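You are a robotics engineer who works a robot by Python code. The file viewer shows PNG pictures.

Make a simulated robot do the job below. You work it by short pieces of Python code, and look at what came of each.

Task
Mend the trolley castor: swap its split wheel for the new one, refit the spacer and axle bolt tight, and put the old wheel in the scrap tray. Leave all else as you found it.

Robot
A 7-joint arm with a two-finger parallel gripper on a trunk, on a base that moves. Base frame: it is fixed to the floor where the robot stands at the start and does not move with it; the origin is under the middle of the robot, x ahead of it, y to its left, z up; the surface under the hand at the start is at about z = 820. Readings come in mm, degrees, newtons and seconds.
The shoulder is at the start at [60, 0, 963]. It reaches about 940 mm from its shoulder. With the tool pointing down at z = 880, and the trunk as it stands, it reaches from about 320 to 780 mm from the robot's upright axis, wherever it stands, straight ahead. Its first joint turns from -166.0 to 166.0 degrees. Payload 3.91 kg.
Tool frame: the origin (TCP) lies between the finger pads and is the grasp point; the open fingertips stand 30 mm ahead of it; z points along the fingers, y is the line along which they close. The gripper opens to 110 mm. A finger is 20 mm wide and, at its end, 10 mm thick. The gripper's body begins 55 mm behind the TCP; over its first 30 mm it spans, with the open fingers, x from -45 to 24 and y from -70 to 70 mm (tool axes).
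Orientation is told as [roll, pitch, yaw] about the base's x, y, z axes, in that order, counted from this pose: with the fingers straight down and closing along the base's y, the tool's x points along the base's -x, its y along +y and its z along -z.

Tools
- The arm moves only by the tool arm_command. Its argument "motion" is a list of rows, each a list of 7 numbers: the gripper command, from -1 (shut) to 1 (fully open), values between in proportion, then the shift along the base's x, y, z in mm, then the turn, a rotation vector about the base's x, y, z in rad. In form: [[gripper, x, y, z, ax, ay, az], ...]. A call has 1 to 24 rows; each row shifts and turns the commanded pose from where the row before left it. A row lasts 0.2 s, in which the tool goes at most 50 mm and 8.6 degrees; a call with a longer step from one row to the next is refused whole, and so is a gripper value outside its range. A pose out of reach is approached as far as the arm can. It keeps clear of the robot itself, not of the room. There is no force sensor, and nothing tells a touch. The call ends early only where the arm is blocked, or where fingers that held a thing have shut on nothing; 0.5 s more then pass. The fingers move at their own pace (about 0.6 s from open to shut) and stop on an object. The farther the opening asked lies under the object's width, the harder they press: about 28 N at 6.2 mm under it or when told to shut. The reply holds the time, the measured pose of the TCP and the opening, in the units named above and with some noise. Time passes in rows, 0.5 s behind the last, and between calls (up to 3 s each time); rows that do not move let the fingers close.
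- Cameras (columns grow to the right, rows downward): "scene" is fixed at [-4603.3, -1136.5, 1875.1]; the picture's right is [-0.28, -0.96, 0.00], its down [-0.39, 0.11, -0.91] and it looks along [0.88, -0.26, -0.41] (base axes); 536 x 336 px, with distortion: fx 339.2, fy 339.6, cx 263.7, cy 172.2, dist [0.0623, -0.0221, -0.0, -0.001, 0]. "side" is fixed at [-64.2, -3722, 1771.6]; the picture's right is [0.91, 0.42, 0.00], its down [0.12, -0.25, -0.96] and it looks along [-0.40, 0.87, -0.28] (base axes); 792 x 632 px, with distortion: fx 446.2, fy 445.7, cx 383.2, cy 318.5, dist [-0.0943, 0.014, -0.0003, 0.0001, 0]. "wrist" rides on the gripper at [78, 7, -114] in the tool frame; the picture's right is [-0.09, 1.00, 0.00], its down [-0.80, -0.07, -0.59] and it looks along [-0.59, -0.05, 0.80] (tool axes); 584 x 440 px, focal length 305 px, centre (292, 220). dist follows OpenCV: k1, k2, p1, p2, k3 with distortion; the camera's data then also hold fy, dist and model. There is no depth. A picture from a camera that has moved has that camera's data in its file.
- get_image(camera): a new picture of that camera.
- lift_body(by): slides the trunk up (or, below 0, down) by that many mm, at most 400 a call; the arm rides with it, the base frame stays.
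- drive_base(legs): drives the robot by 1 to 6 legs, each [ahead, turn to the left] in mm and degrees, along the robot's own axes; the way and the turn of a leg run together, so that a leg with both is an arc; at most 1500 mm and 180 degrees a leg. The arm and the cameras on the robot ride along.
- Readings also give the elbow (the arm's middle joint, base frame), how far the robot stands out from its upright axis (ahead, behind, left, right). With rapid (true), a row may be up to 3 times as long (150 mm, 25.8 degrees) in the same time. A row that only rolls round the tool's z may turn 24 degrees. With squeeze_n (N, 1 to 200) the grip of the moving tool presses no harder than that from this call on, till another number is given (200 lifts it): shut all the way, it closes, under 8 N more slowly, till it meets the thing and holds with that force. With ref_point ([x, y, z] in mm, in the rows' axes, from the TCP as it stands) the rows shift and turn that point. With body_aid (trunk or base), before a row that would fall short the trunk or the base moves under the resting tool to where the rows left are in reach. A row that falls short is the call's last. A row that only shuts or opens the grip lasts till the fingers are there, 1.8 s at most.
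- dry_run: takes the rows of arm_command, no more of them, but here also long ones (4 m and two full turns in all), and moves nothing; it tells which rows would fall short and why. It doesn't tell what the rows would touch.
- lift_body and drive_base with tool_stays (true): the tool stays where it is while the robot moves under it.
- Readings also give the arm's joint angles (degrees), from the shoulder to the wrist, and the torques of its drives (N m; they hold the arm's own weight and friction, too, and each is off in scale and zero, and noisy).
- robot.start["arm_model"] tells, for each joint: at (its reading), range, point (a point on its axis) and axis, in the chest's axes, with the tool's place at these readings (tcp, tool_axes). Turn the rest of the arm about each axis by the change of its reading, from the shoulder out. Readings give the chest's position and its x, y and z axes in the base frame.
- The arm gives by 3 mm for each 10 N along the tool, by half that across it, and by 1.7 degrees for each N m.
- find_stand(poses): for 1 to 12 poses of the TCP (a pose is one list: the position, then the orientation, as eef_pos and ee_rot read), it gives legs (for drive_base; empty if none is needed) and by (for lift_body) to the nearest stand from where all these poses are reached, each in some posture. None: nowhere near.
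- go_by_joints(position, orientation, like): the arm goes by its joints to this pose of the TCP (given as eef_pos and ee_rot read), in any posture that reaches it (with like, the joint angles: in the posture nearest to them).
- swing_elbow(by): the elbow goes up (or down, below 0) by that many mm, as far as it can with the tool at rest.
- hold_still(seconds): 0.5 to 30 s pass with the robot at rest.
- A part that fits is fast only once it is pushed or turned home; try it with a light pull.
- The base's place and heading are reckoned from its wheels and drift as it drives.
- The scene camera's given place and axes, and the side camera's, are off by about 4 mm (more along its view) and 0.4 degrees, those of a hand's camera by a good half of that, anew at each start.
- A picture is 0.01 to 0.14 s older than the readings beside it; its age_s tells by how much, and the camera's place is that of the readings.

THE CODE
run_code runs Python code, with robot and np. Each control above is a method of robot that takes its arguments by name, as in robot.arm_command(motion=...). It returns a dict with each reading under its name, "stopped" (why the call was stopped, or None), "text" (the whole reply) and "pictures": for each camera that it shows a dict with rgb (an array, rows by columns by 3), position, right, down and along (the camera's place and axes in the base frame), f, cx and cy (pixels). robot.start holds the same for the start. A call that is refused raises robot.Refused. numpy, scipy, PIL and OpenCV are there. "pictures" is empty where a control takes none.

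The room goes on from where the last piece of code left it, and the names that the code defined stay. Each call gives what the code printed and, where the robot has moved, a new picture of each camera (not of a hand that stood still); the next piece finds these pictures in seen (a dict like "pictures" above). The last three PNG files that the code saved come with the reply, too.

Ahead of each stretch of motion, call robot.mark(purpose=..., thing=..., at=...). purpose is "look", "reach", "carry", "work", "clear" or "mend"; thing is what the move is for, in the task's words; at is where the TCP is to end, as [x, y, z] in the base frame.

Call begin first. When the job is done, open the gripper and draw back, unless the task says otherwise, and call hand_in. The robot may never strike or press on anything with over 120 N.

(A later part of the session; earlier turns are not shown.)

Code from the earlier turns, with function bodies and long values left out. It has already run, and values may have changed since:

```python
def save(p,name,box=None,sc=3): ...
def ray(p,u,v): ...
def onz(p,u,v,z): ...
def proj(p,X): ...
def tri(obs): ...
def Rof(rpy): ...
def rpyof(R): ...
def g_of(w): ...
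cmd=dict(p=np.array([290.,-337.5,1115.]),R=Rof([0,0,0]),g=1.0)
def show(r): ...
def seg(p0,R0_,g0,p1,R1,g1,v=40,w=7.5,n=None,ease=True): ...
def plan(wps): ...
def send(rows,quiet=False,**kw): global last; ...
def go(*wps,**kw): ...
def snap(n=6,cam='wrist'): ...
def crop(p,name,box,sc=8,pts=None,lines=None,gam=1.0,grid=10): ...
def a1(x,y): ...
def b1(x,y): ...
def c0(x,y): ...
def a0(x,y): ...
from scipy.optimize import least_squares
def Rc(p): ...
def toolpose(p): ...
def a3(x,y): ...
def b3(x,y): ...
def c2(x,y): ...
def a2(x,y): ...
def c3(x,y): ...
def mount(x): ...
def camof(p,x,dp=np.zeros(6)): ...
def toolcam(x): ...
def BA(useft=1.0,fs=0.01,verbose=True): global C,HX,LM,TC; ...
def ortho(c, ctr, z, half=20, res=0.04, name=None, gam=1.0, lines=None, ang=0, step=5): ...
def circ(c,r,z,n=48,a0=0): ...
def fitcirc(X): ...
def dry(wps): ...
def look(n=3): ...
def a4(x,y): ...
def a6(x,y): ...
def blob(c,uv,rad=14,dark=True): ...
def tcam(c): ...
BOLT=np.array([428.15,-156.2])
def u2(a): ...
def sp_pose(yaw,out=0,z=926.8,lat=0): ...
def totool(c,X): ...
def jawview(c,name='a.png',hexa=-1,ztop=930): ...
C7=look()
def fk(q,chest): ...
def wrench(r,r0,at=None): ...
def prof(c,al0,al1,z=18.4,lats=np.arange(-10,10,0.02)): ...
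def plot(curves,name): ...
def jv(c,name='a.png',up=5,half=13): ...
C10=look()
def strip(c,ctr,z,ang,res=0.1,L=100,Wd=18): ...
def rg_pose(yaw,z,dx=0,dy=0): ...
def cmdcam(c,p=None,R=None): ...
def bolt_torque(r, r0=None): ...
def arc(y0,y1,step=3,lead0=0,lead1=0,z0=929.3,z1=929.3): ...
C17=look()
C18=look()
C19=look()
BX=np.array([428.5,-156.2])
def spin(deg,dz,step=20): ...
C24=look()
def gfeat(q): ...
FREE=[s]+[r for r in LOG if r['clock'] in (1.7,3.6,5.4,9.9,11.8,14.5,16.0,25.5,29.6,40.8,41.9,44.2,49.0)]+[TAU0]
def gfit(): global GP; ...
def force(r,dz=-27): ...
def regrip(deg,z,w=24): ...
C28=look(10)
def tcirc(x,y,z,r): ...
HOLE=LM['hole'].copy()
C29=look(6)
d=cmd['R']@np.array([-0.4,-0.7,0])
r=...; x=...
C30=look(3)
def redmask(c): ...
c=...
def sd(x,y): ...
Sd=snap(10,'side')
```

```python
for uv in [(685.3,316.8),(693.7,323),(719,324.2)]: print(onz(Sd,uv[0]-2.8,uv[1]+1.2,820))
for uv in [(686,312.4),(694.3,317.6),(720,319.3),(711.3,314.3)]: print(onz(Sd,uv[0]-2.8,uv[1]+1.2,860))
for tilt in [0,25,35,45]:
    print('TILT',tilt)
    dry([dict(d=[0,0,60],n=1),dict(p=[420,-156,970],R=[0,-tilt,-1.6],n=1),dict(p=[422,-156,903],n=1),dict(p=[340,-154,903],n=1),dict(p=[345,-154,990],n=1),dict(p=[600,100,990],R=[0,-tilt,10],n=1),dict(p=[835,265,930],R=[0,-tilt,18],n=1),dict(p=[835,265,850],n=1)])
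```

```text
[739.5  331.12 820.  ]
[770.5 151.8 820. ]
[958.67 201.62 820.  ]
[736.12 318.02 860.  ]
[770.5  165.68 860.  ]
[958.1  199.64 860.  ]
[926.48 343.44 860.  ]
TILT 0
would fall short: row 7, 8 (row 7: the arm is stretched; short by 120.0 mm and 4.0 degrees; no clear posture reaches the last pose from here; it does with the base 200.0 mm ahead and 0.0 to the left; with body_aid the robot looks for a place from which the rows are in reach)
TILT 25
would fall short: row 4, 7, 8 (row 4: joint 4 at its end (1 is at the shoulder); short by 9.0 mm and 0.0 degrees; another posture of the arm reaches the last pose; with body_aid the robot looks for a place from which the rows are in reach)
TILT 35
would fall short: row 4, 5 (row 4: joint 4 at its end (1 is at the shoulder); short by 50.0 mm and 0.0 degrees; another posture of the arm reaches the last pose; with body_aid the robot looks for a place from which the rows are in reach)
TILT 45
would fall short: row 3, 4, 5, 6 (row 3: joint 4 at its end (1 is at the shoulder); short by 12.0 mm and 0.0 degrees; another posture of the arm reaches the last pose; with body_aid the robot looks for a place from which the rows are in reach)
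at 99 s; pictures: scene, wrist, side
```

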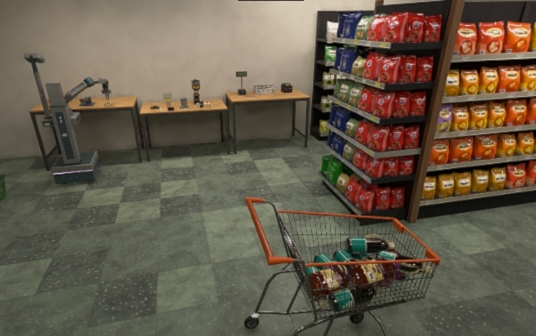

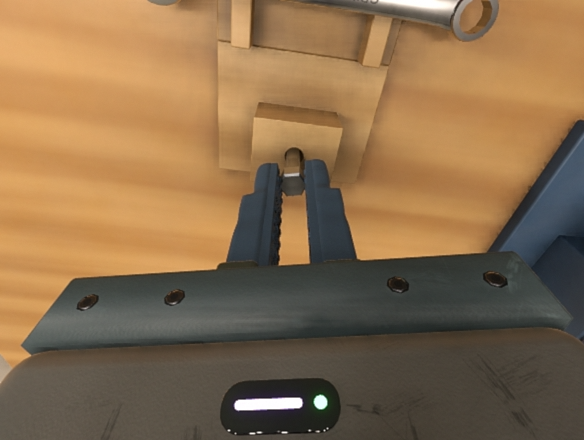

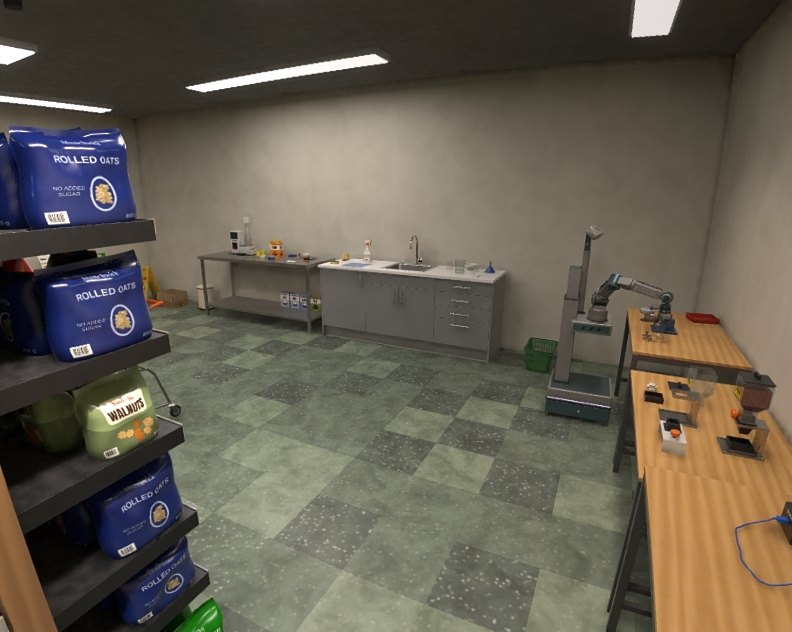

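```python
RW=[0,-30,-1.6];WG=np.array([419.9,-155.9,912.7])
dry([dict(d=[0,0,60],n=1),dict(p=WG+[-10,0,50],R=RW,n=1),dict(p=WG,n=1),dict(p=WG+[-33,-8,1],n=1),dict(p=WG+[-66,-45,1],n=1),dict(p=WG+[-66,-50,70],n=1),dict(p=[600,80,1000],R=[0,-30,5],n=1),dict(p=[815,255,930],R=[0,-30,8],n=1),dict(p=[815,255,856],n=1)])
r=go(dict(d=[-0.05,0.3,-1.5],n=1));force(r,-86);BOLT_REST=cmd['p'].copy()
robot.mark(purpose='clear',thing='axle bolt',at=[460,-437,935])
r=go(dict(w=30,n=1),dict(d=[0,0,24],w=40,n=1),quiet=True)
C31=look();crop(C31,'a.png',(243,105,343,210),7)
robot.mark(purpose='reach',thing='old wheel',at=[float(v) for v in WG])
r=go(dict(p=[448,-385,980],R=[0,-8,8],w=65,n=2),dict(p=[412,-200,990],R=[0,-27,0],w=110,n=5),dict(p=WG+[-10,0,48],R=RW,n=2));FREE.append(r);gfit()
C32=look();c=cmdcam(C32);crop(C32,'b.png',(130,60,460,280),4,lines=[proj(c,circ(BX,50,910.3)),proj(c,circ(BX,13,922.7))])
```

```text
every row is in reach
t 99.7 pos [459.1, -437.1, 913.1] rot [0.2, -0.2, 10.8] w 11.8 stop None
  q [-97.4, -54.9, -114.4, 78.7, -49.5, 77.4, -27.2] tau [-0.32, 13.0, 4.69, -5.38, -0.01, -0.04, 0.01]  cmd [ 460.   -436.81  911.  ] [ 0.  0. 11.]
  F [-0.37  0.13  3.45] Mz 0.05 fk [ 459.95 -436.75  912.42]
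look 45 tool [ 460.05 -437.39  934.68] [ 0.15  0.   10.68]
t 103.1 pos [406.9, -156.5, 960.2] rot [0.1, -29.8, -1.6] w 109.8 stop None
  q [-54.1, -25.5, -72.3, 137.1, -34.0, 25.3, 6.6] tau [-1.15, 2.27, 2.64, -8.56, 0.03, -0.39, -0.07]  cmd [ 409.9 -155.9  960.7] [ -0.  -30.   -1.6]
grav rms [0.32 0.36 0.15 0.31 0.05 0.06 0.03]
look 46 tool [ 408.77 -156.92  961.92] [  0.1  -29.93  -1.71]
at 103 s; pictures: scene, wrist, side, a.png, b.png
```

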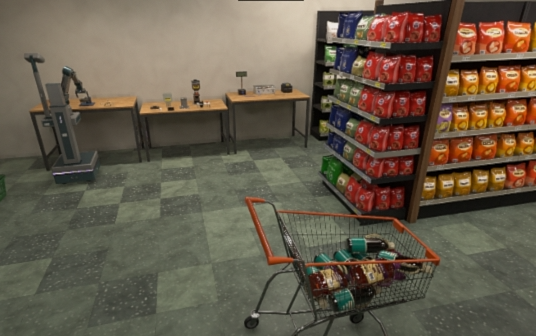

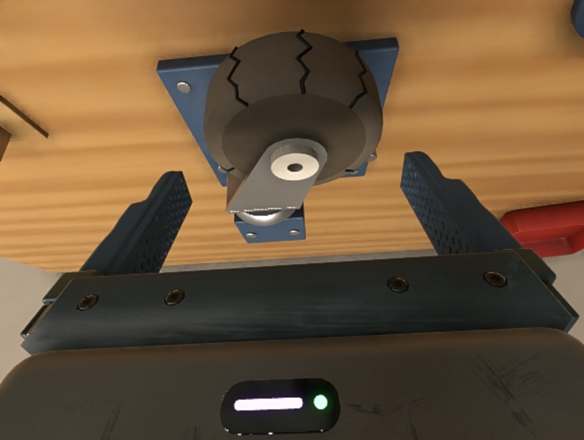

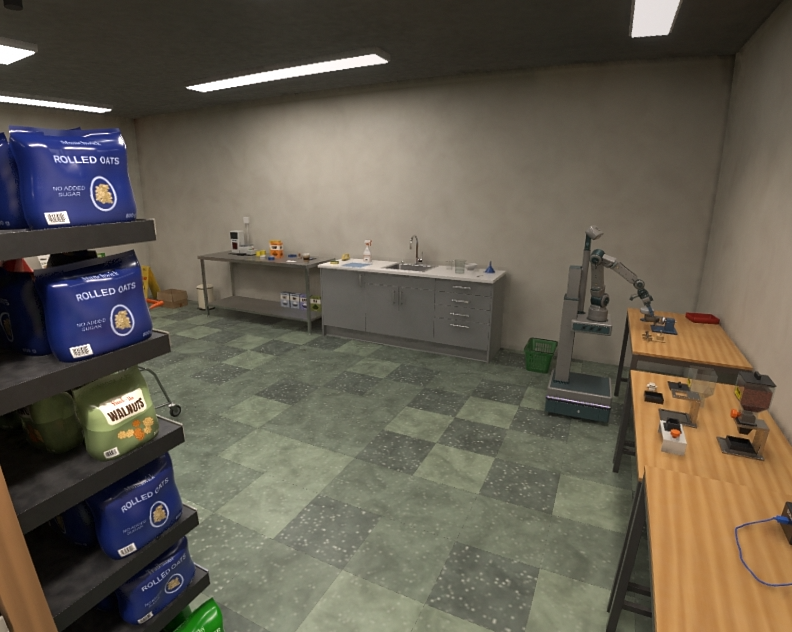

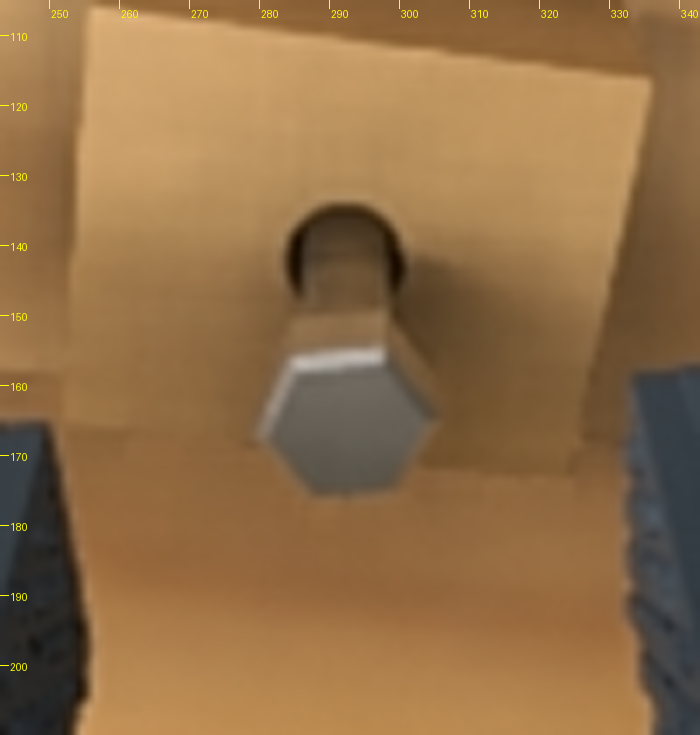

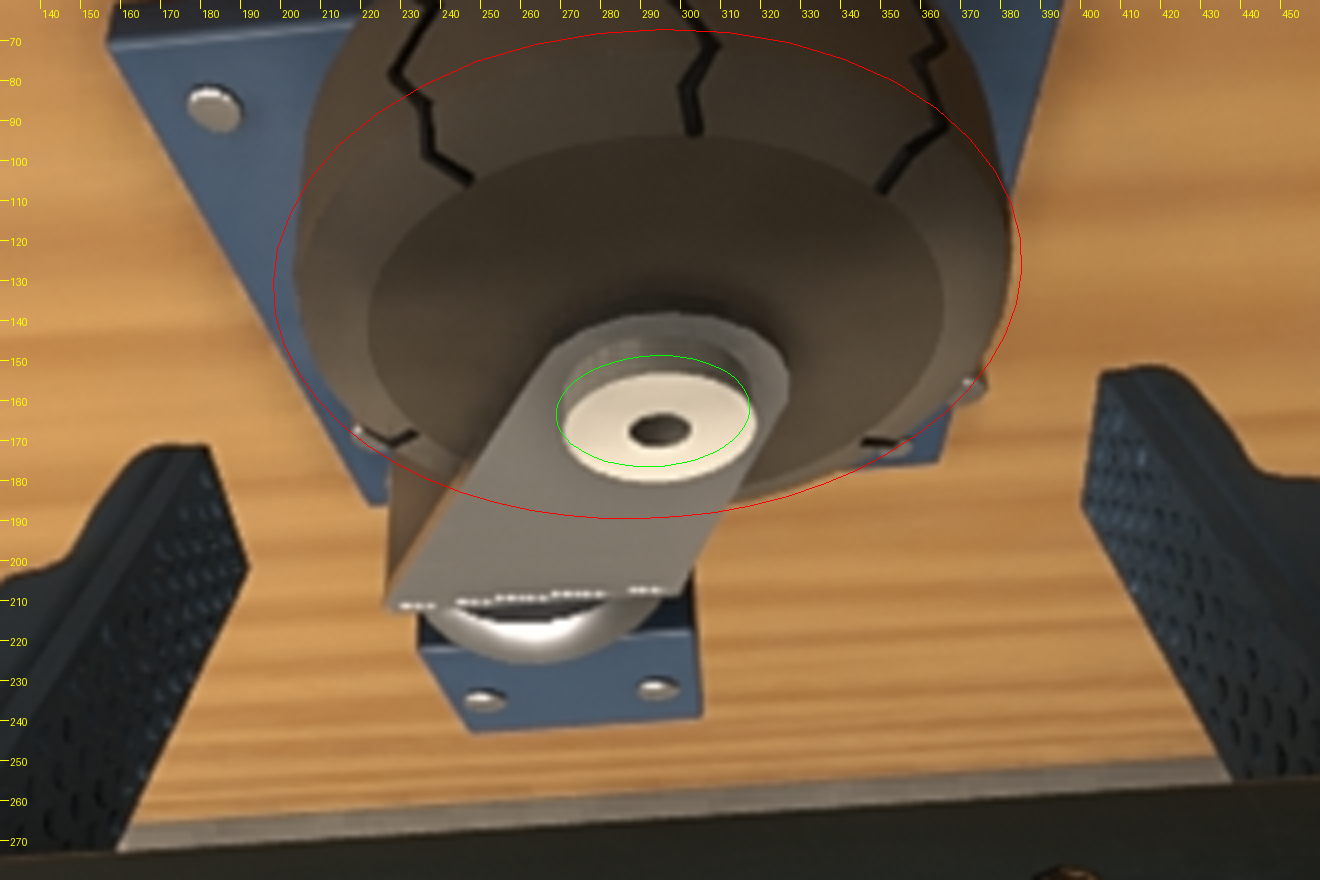

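```python
def pnp(c,obs,sp=1.0,sr=0.12):
    def res(dp):
        q=camof(c['raw'],HX,dp)
        return np.concatenate([dp[:3]/sp,dp[3:]/sr]+[(proj(q,LM[n] if isinstance(n,str) else n)-uv)/0.5 for n,uv in obs])
    o=least_squares(res,np.zeros(6));q=camof(c['raw'],HX,o.x);q['raw']=c['raw'];print('pnp',q['t'],rpyof(q['R']),o.fun[6:]*.5);return q
def b32(x,y): return (130+x/4,60+y/4)
c=C32p=pnp(C32,[('screwN',b32(216,113)),('spacer',b32(660,430)),('forkR',b32(385,608)),('post',b32(417,650)),('plateN',b32(106,47))])
crop(c,'a.png',(470,185,584,280),12)
crop(c,'b.png',(190,20,400,200),6,lines=[proj(c,circ(BOLT,50,z)) for z in (910,878,875)]+[proj(c,circ(BOLT,40,910.2))],gam=.7)
```

```text
pnp [ 405.99 -156.5   960.26] [  0.28 -29.79  -1.86] [-0.36  0.45 -0.25  0.15 -0.72  1.18  0.86 -0.88  0.64 -1.5 ]
at 103 s; pictures: a.png, b.png
```

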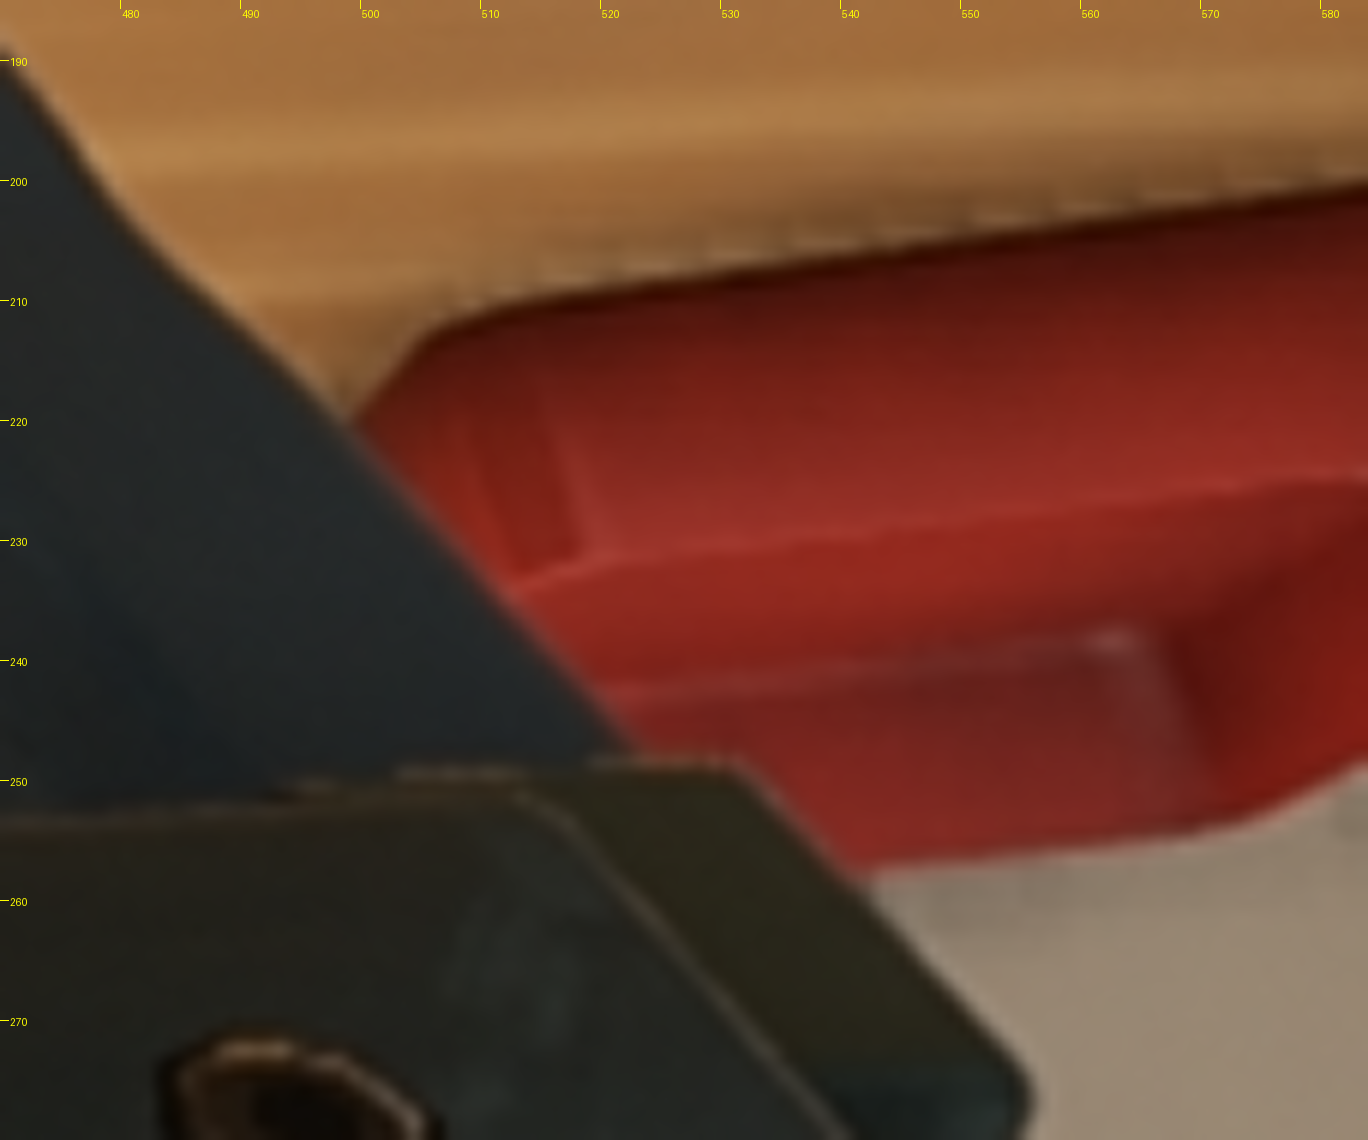

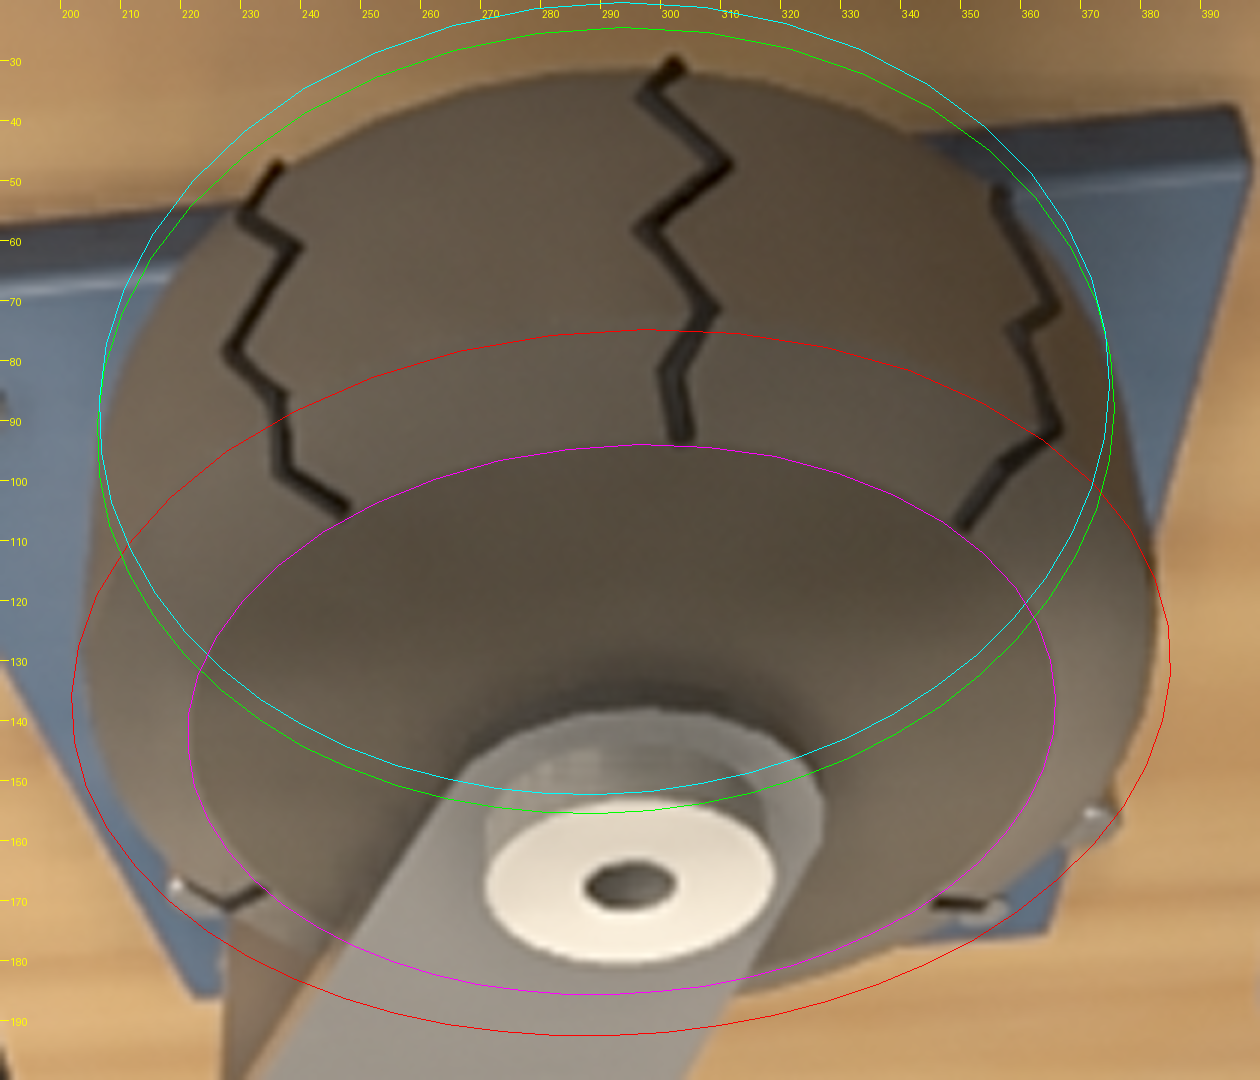

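```python
for uv,z in [((513,210.5),820),((583,200.3),820),((505,213),820),((500,219.5),820),((565,238),823),((522,243),823),((520,232),860),((580,224.7),860),((542,257.5),860),((570,254.5),860),((583,249),860)]: print(uv,onz(C32p,*uv,z))
r=go(dict(p=WG+[-2,0,12],n=2),dict(p=WG,n=2));force(r,-17)
C33=look();c=cmdcam(C33);crop(C33,'b.png',(130,40,460,280),4,lines=[proj(c,circ(BOLT,40,910.2)),proj(c,circ(BOLT,13,922.5))],gam=.7)
```

```text
(513, 210.5) [762.67 166.81 820.  ]
(583, 200.3) [744.85 258.82 820.  ]
(505, 213) [770.51 158.56 820.  ]
(500, 219.5) [798.02 164.32 820.  ]
(565, 238) [923.44 350.83 823.  ]
(522, 243) [936.39 275.19 823.  ]
(520, 232) [753.43 159.19 860.  ]
(580, 224.7) [740.96 235.79 860.  ]
(542, 257.5) [922.27 292.88 860.  ]
(570, 254.5) [913.81 339.41 860.  ]
(583, 249) [879.32 338.56 860.  ]
t 104.3 pos [418.2, -158.3, 912.6] rot [0.2, -29.8, -1.6] w 109.8 stop None
  q [-70.1, -20.9, -91.8, 139.3, -35.3, 14.4, 6.9] tau [0.1, 3.54, 2.56, -7.26, -0.03, -0.41, -0.01]  cmd [ 419.9 -155.9  912.7] [ -0.  -30.   -1.6]
  F [ 0.37  0.44 -0.8 ] Mz 0.01 fk [ 419.42 -156.66  913.53]
look 47 tool [ 419.39 -155.74  911.46] [  0.33 -29.91  -1.66]
at 104 s; pictures: scene, wrist, side, b.png
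```

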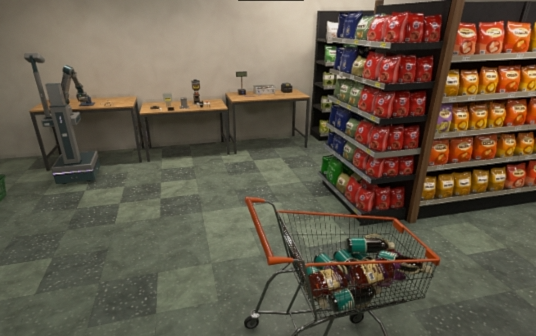

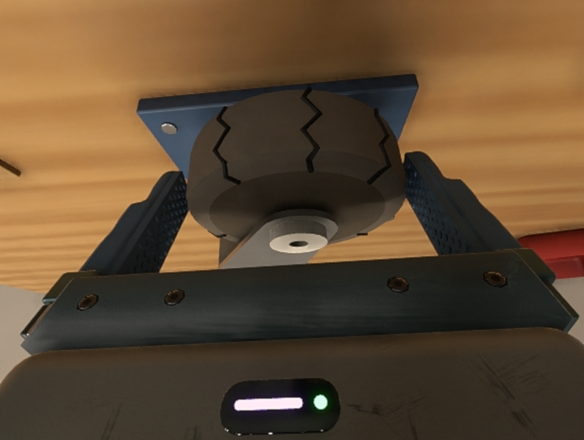

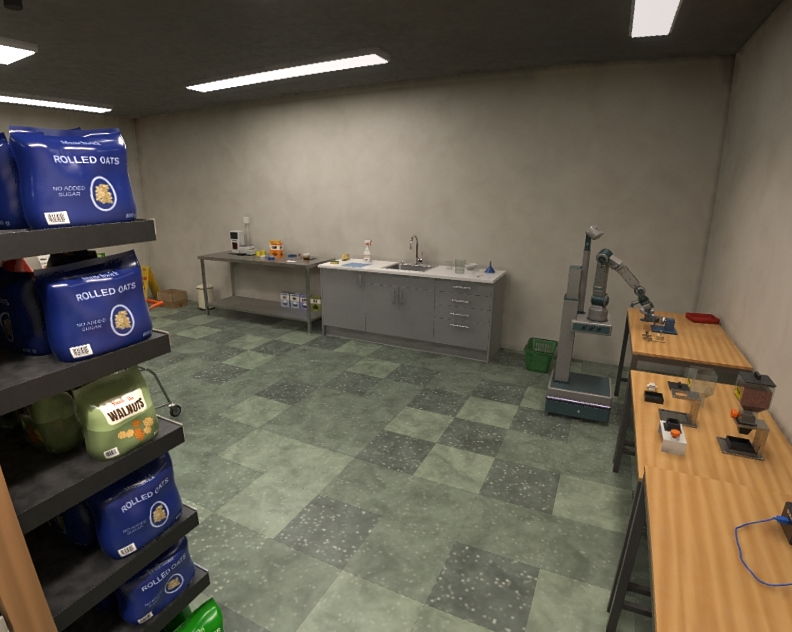

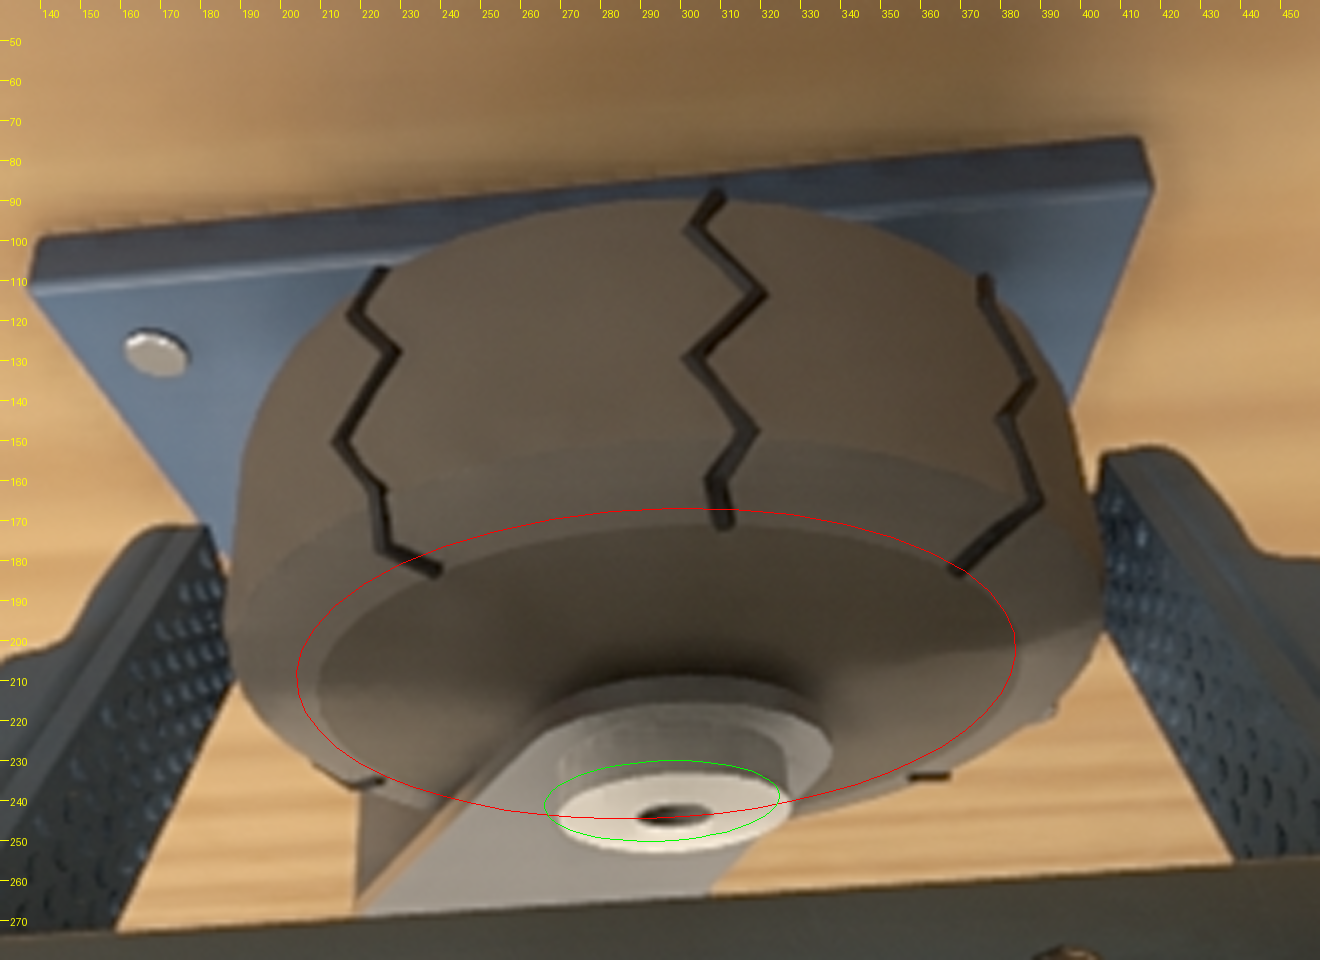

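```python
WG2=WG+[1,1.2,0]
r=go(dict(p=WG2,w=104,n=1),dict(w=85,n=1));force(r,-17)
robot.mark(purpose='carry',thing='old wheel',at=[814,251,858])
if 94<r['grip_width']<103:
    r=go(dict(p=WG2+[-10,0,1.5],n=2));x=force(r,-17)
C34=look();crop(C34,'b.png',(130,40,460,280),4,gam=.7)
```

```text
t 104.8 pos [420.0, -154.2, 912.6] rot [0.2, -29.7, -1.6] w 99.1 stop None
  q [-70.2, -20.6, -91.7, 139.4, -35.2, 14.3, 7.1] tau [-1.19, 3.14, 2.21, -7.63, 0.02, -0.61, -0.01]  cmd [ 420.9 -154.7  912.7] [ -0.  -30.   -1.6]
  F [-2.84  0.11  3.19] Mz 0.02 fk [ 419.49 -155.11  913.5 ]
t 105.5 pos [411.1, -155.9, 913.1] rot [0.2, -29.7, -1.6] w 99.1 stop None
  q [-66.1, -21.1, -88.2, 140.4, -35.0, 14.8, 6.4] tau [-0.54, 2.7, 2.56, -8.87, -0.08, -0.63, -0.06]  cmd [ 410.9 -154.7  914.2] [ -0.  -30.   -1.6]
  F [ 0.62  0.73 -3.74] Mz -0.04 fk [ 411.21 -155.59  915.11]
look 48 tool [ 411.71 -155.12  914.03] [  0.37 -29.76  -1.78]
at 106 s; pictures: scene, wrist, side, b.png
```

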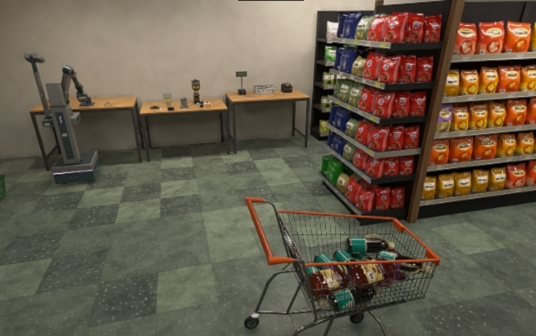

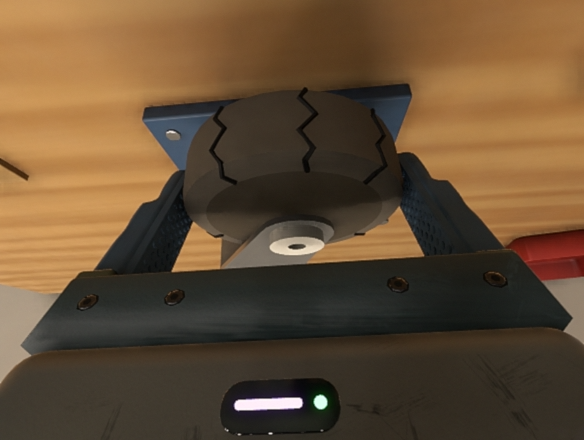

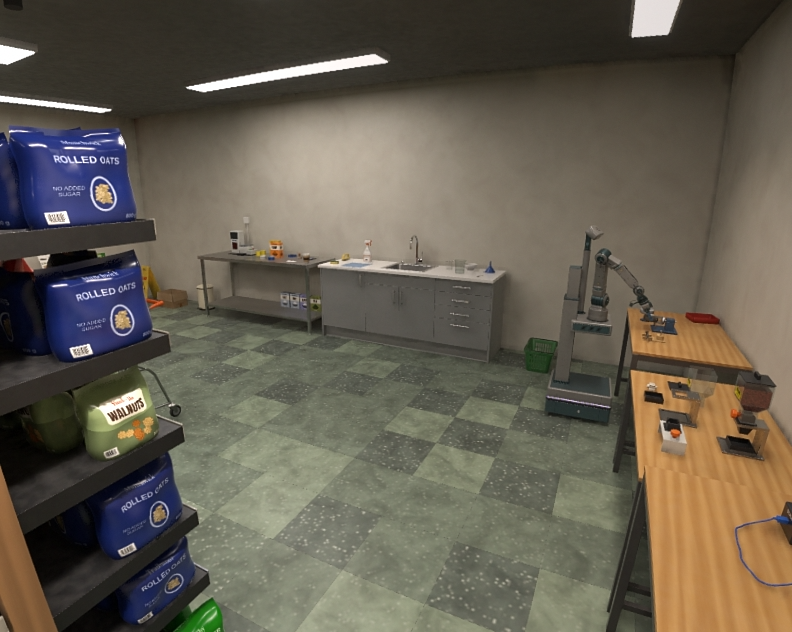

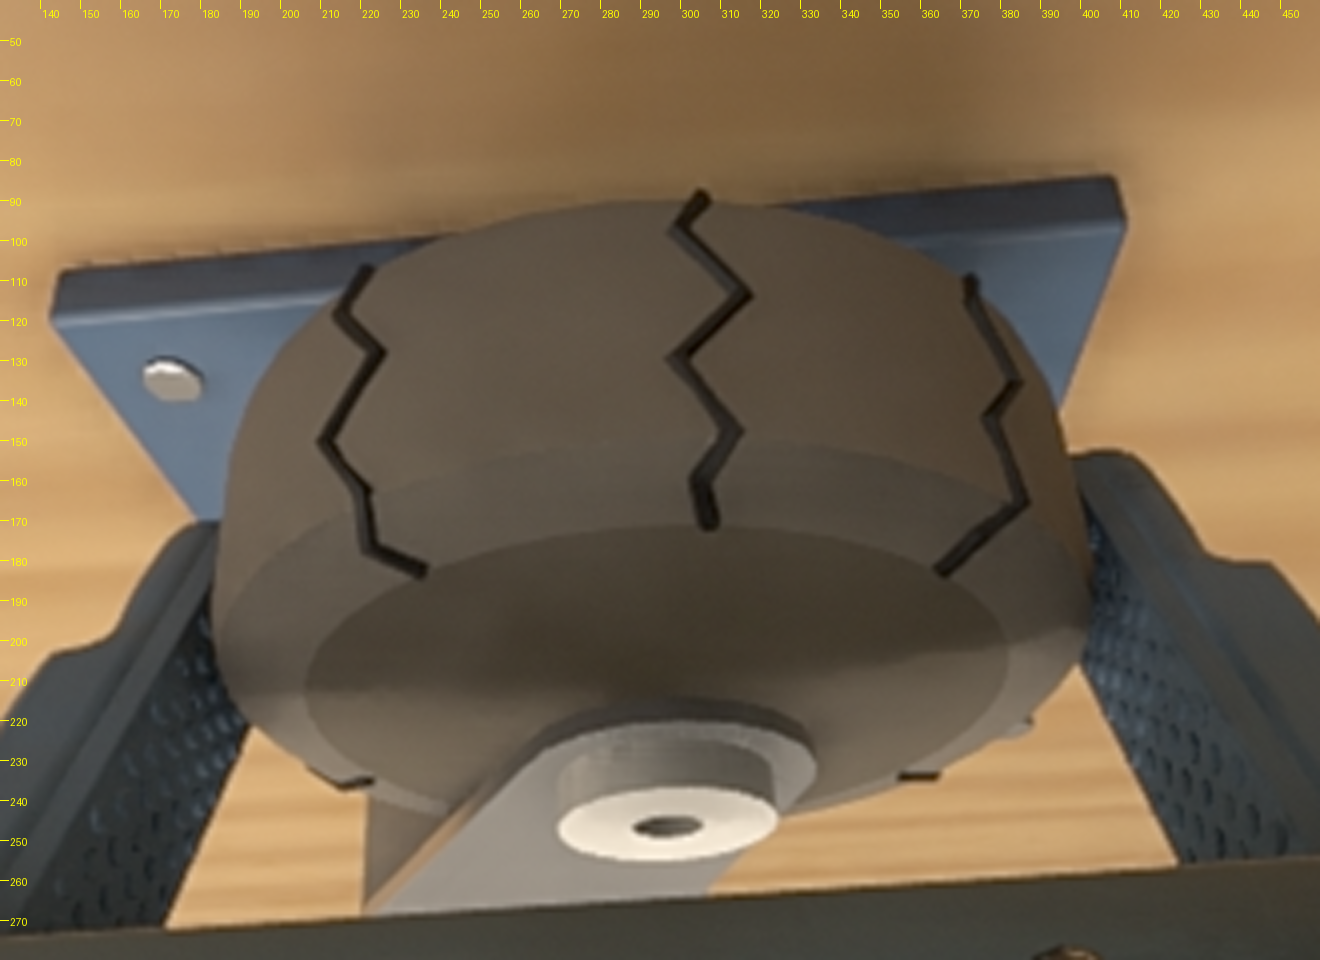

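```python
TR=np.array([813.5,250.6,858.])
wps=[dict(p=WG2+[-36,-7,1.5],n=2),dict(p=WG2+[-64,-32,1.5],n=2),dict(p=WG2+[-73,-45,2],n=1),dict(p=WG2+[-73,-47,20],n=1),dict(p=WG2+[-70,-45,62],n=2),dict(p=WG2+[-45,-22,88],n=1),dict(p=[620,85,1000],R=[0,-30,6],n=9),dict(p=TR+[-25,-15,85],R=[0,-30,11],n=6),dict(p=TR+[0,0,62],n=2)]
dry([dict(w_,n=1) for w_ in wps])
r=go(*wps[:5],quiet=True)
if not r['stopped']: r=go(*wps[5:])
force(r,-17);TAU0=r
C35=look();save(C35,'b.png',None,2.5)
```

```text
every row is in reach
t 112.5 pos [811.7, 250.6, 919.7] rot [0.4, -29.9, 10.4] w 99.1 stop None
  q [-27.9, 59.0, -23.0, 44.8, 19.7, 49.1, 1.1] tau [-0.26, -19.91, -1.2, -10.45, 0.08, -0.67, -0.08]  cmd [813.5 250.6 920. ] [  0. -30.  11.]
  F [-1.3  -0.55 -0.13] Mz -0.04 fk [811.28 251.35 920.58]
look 49 tool [810.27 251.33 921.14] [  0.43 -29.91  10.32]
at 112 s; pictures: scene, wrist, side, b.png
```

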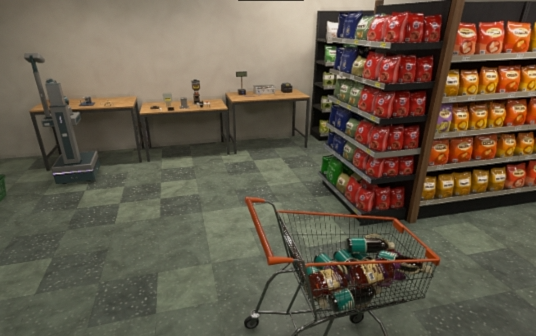

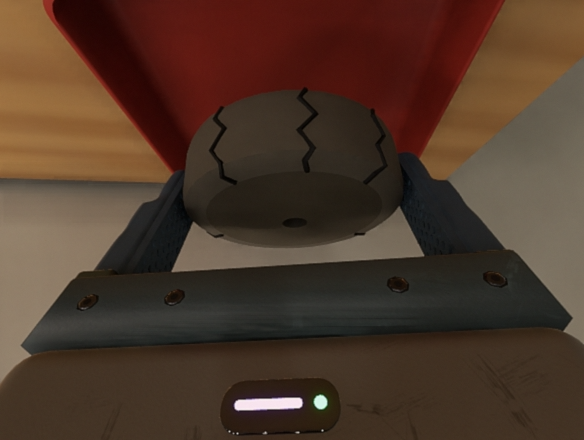

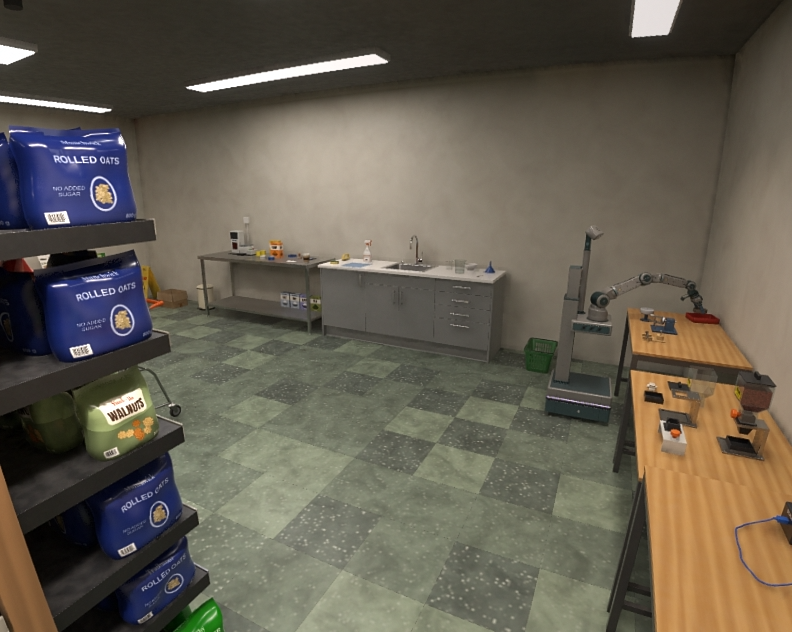

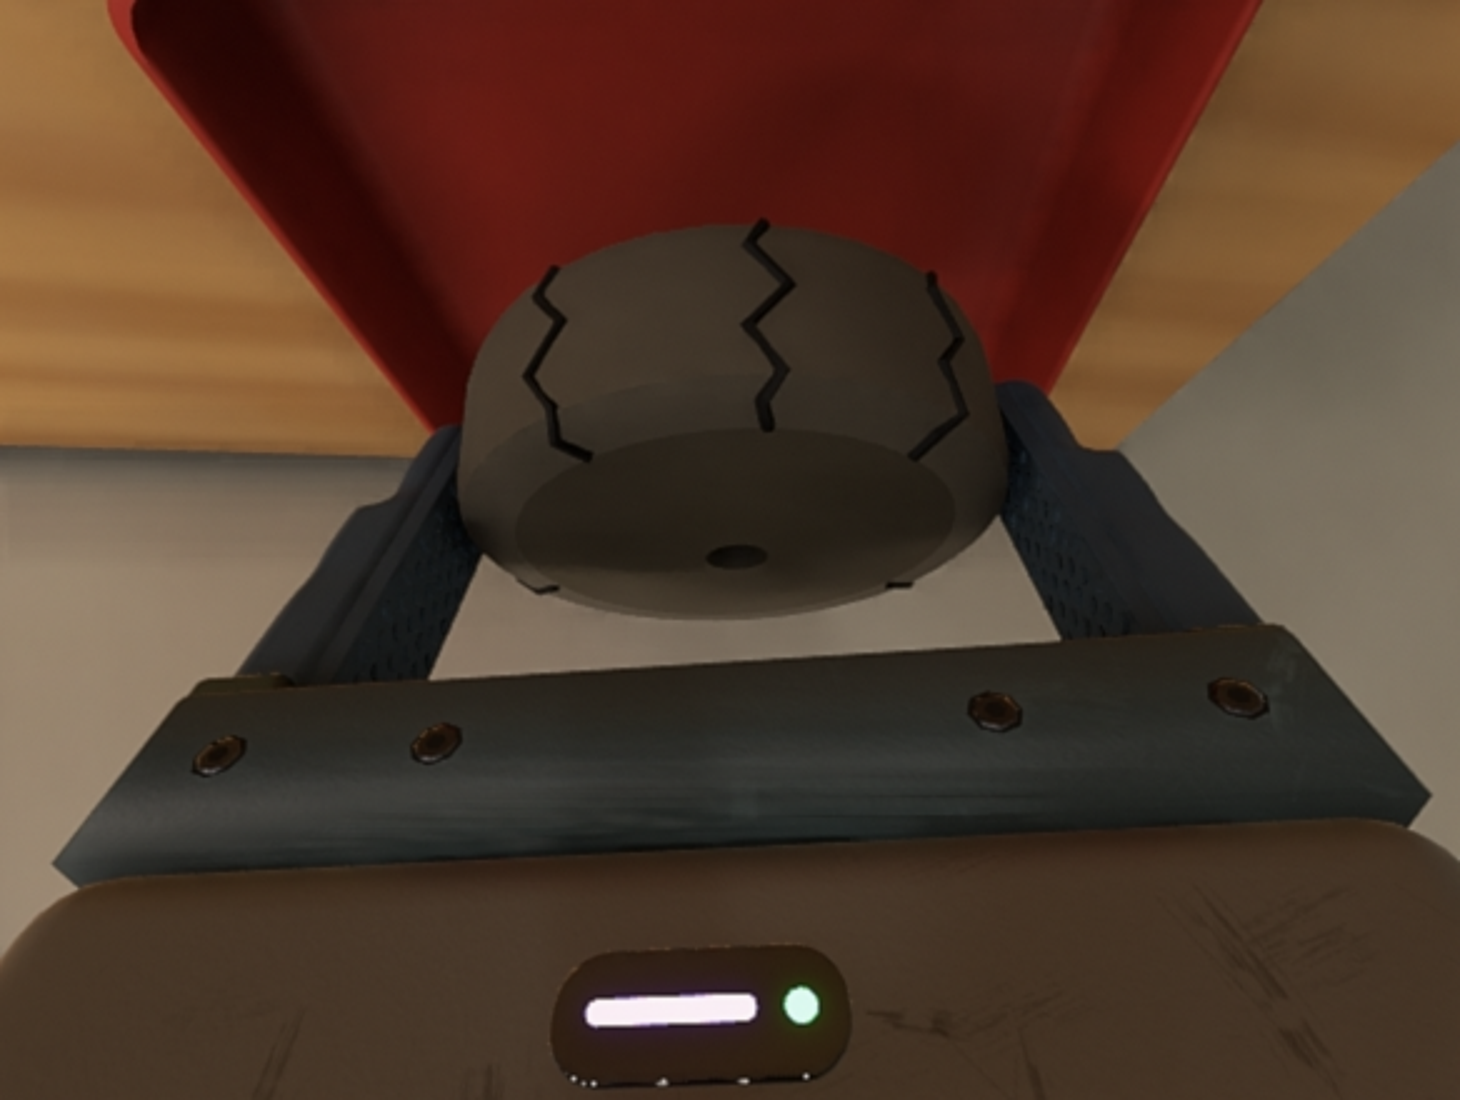

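```python
wc=C35['t']+C35['R']@(Rof(RW).T@(np.r_[BOLT,894.3]-[419.3,-156,912.5]));print(wc)
for uv in [(133,30),(150,60),(420,405),(1245,5),(1045,375),(140,0)]:
    X=onz(C35,uv[0]/2.5,uv[1]/2.5,858);print(uv,X,(X-wc)@u2(10.4),(X-wc)@u2(100.4))
print(last['text'])
```

```text
[818.92 253.1  902.93]
(133, 30) [771.78 161.32 858.  ] -62.93314569411773 -81.76186592800154
(150, 60) [776.23 161.23 858.  ] -58.57011127889266 -82.66117700284238
(420, 405) [866.08 178.03 858.  ] 32.83059200442675 -82.35013219644435
(1245, 5) [755.11 326.66 858.  ] -49.48414476912228 83.87212162167472
(1045, 375) [845.98 340.78 858.  ] 42.44280860421625 81.35203308946538
(140, 0) [767.36 164.7  858.  ] -66.66848790530453 -77.64227625394211
clock: 112.5
eef_pos: [811.7, 250.6, 919.7]
ee_rot: [0.4, -29.9, 10.4]
grip_width: 99.1
joint angles: [-27.9, 59.0, -23.0, 44.8, 19.7, 49.1, 1.1]
joint torques: [-0.26, -19.91, -1.2, -10.45, 0.08, -0.67, -0.08]
elbow: [371.3, 147.4, 1130.7]
joints allow a turn about the tool's z of: [180.0, -190.0]
trunk travel left (down, up): [-408.0, 202.0]
robot x, y, heading: [-1.2, -0.1, -0.2]
stands out: [845.0, 250.0, 316.0, 258.0]
chest position: [-0.1, 0.5, 964.2]
chest axes: [[1.0, 0.0, 0.0], [0.0, 1.0, -0.0001], [0.0, 0.0001, 1.0]]
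at 112 s; pictures: none, as the robot has not moved
```

```python
r=go(dict(p=TR+[2,0,18],n=2),dict(p=TR+[2,0,3],n=2));x0=force(r,-17)
for k in range(3):
    r=go(dict(d=[0,0,-2.2],n=1));x=force(r,-17)
    if x[2]-x0[2]>2: break
C36=look();save(C36,'b.png',None,2)
```

```text
t 113.6 pos [813.7, 250.9, 860.7] rot [0.4, -29.9, 10.3] w 99.1 stop None
  q [-27.8, 62.2, -21.6, 48.1, 20.1, 42.6, 0.5] tau [-0.31, -20.01, -1.33, -10.75, 0.04, -0.62, -0.07]  cmd [815.5 250.6 861. ] [  0. -30.  11.]
  F [-1.16 -0.4  -0.04] Mz -0.04 fk [814.08 251.83 861.25]
t 114.0 pos [815.0, 251.1, 858.0] rot [0.4, -29.9, 10.3] w 99.1 stop None
  q [-27.8, 62.4, -21.6, 48.0, 20.1, 42.5, 0.5] tau [-0.31, -20.19, -1.37, -10.36, 0.04, -0.69, -0.08]  cmd [815.5 250.6 858.8] [  0. -30.  11.]
  F [-1.55 -0.46  0.11] Mz -0.05 fk [814.5  252.09 859.42]
t 114.4 pos [815.0, 251.2, 857.8] rot [0.3, -30.0, 10.3] w 99.1 stop None
  q [-27.8, 62.4, -21.6, 48.0, 20.1, 42.4, 0.5] tau [-0.9, -18.81, -1.42, -9.0, -0.05, -0.39, -0.02]  cmd [815.5 250.6 856.6] [  0. -30.  11.]
  F [-0.94 -0.04  1.89] Mz 0.0 fk [814.5  252.05 859.7 ]
t 114.8 pos [814.9, 251.2, 857.8] rot [0.3, -30.1, 10.4] w 99.1 stop None
  q [-27.8, 62.4, -21.5, 48.2, 20.1, 42.1, 0.4] tau [0.49, -16.42, -1.0, -6.68, -0.08, 0.07, -0.06]  cmd [815.5 250.6 854.4] [  0. -30.  11.]
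  F [-0.55  0.74  5.4 ] Mz -0.01 fk [814.26 252.24 858.57]
look 50 tool [814.75 252.53 859.31] [  0.5  -30.13  10.42]
at 115 s; pictures: scene, wrist, side, b.png
```

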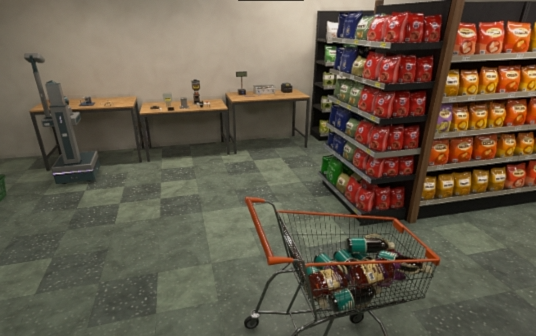

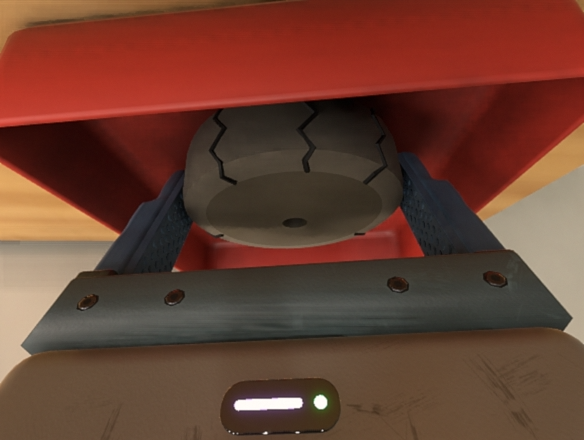

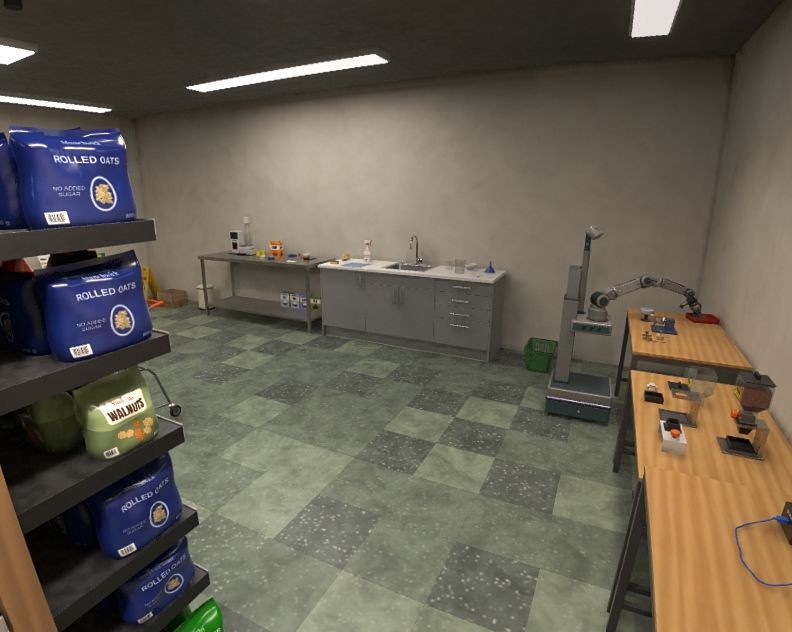

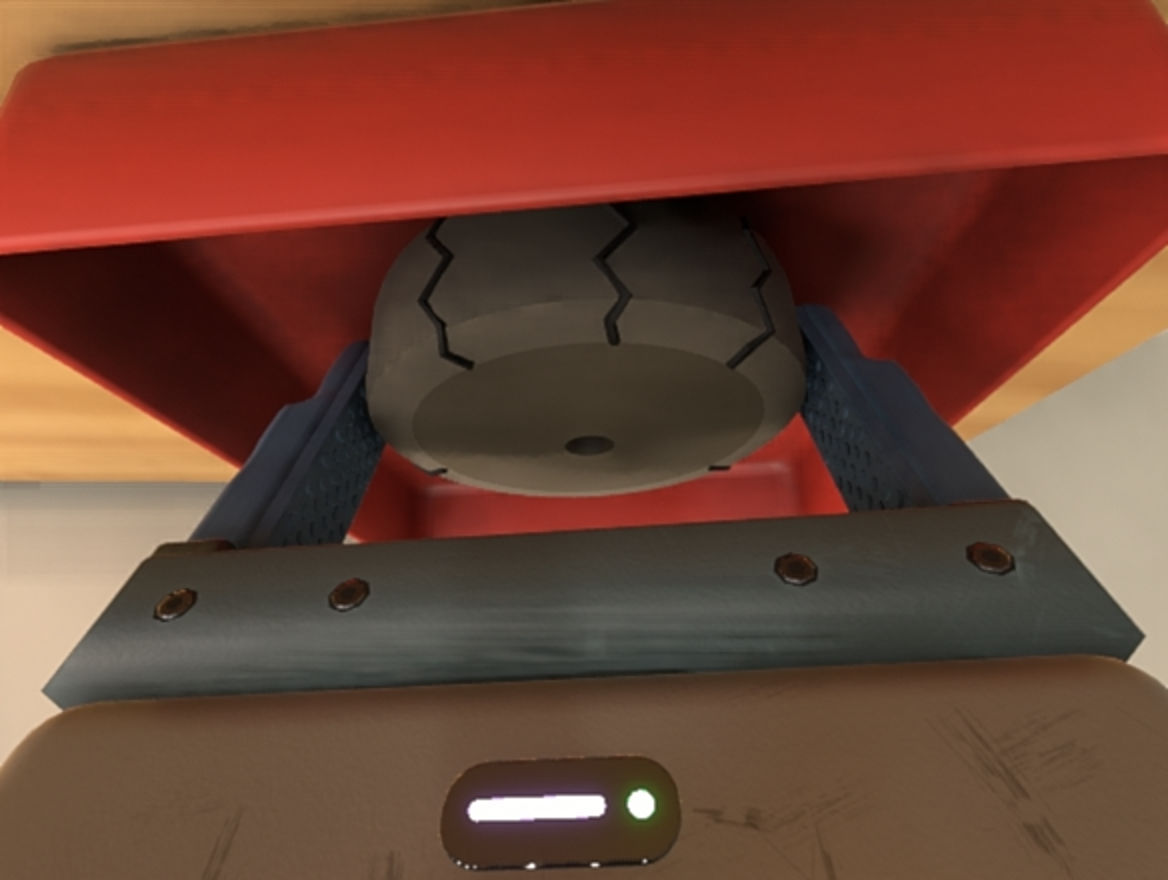

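```python
robot.mark(purpose='clear',thing='old wheel',at=[795,247,930])
r=go(dict(d=[0,0,3],w=110,n=1),dict(d=[-8,-1.5,35],n=2),dict(d=[-15,-3,38],n=1),quiet=True);FREE.append(r)
C37=look();save(C37,'a.png',None,1.5)
robot.mark(purpose='reach',thing='new wheel',at=[415,65,908])
r=go(dict(p=[730,215,975],R=[0,-25,9],n=2),dict(p=[450,80,985],R=[0,-3,-1],n=7),dict(p=[415,65,962],R=[0,0,-1.6],n=2));FREE.append(r);gfit()
C38=look();ortho(C38,np.array([415,65.]),909,65,0.12,'b.png',lines=[circ([415,65],40,909),circ([415,65],5,909)],step=10)
```

```text
look 51 tool [792.65 245.26 929.6 ] [ -0.07 -29.91  10.6 ]
t 119.8 pos [413.3, 63.6, 962.3] rot [-0.2, -0.1, -1.9] w 110.0 stop None
  q [-41.3, 2.9, -31.7, 123.4, 1.6, 54.1, 10.6] tau [-0.52, -6.04, 0.2, -8.92, 0.02, 0.12, -0.04]  cmd [415.  65. 962.] [ 0.  -0.  -1.6]
grav rms [0.31 0.38 0.15 0.32 0.05 0.06 0.03]
look 52 tool [414.23  65.15 961.7 ] [-0.12 -0.21 -1.98]
at 120 s; pictures: scene, wrist, side, a.png, b.png
```

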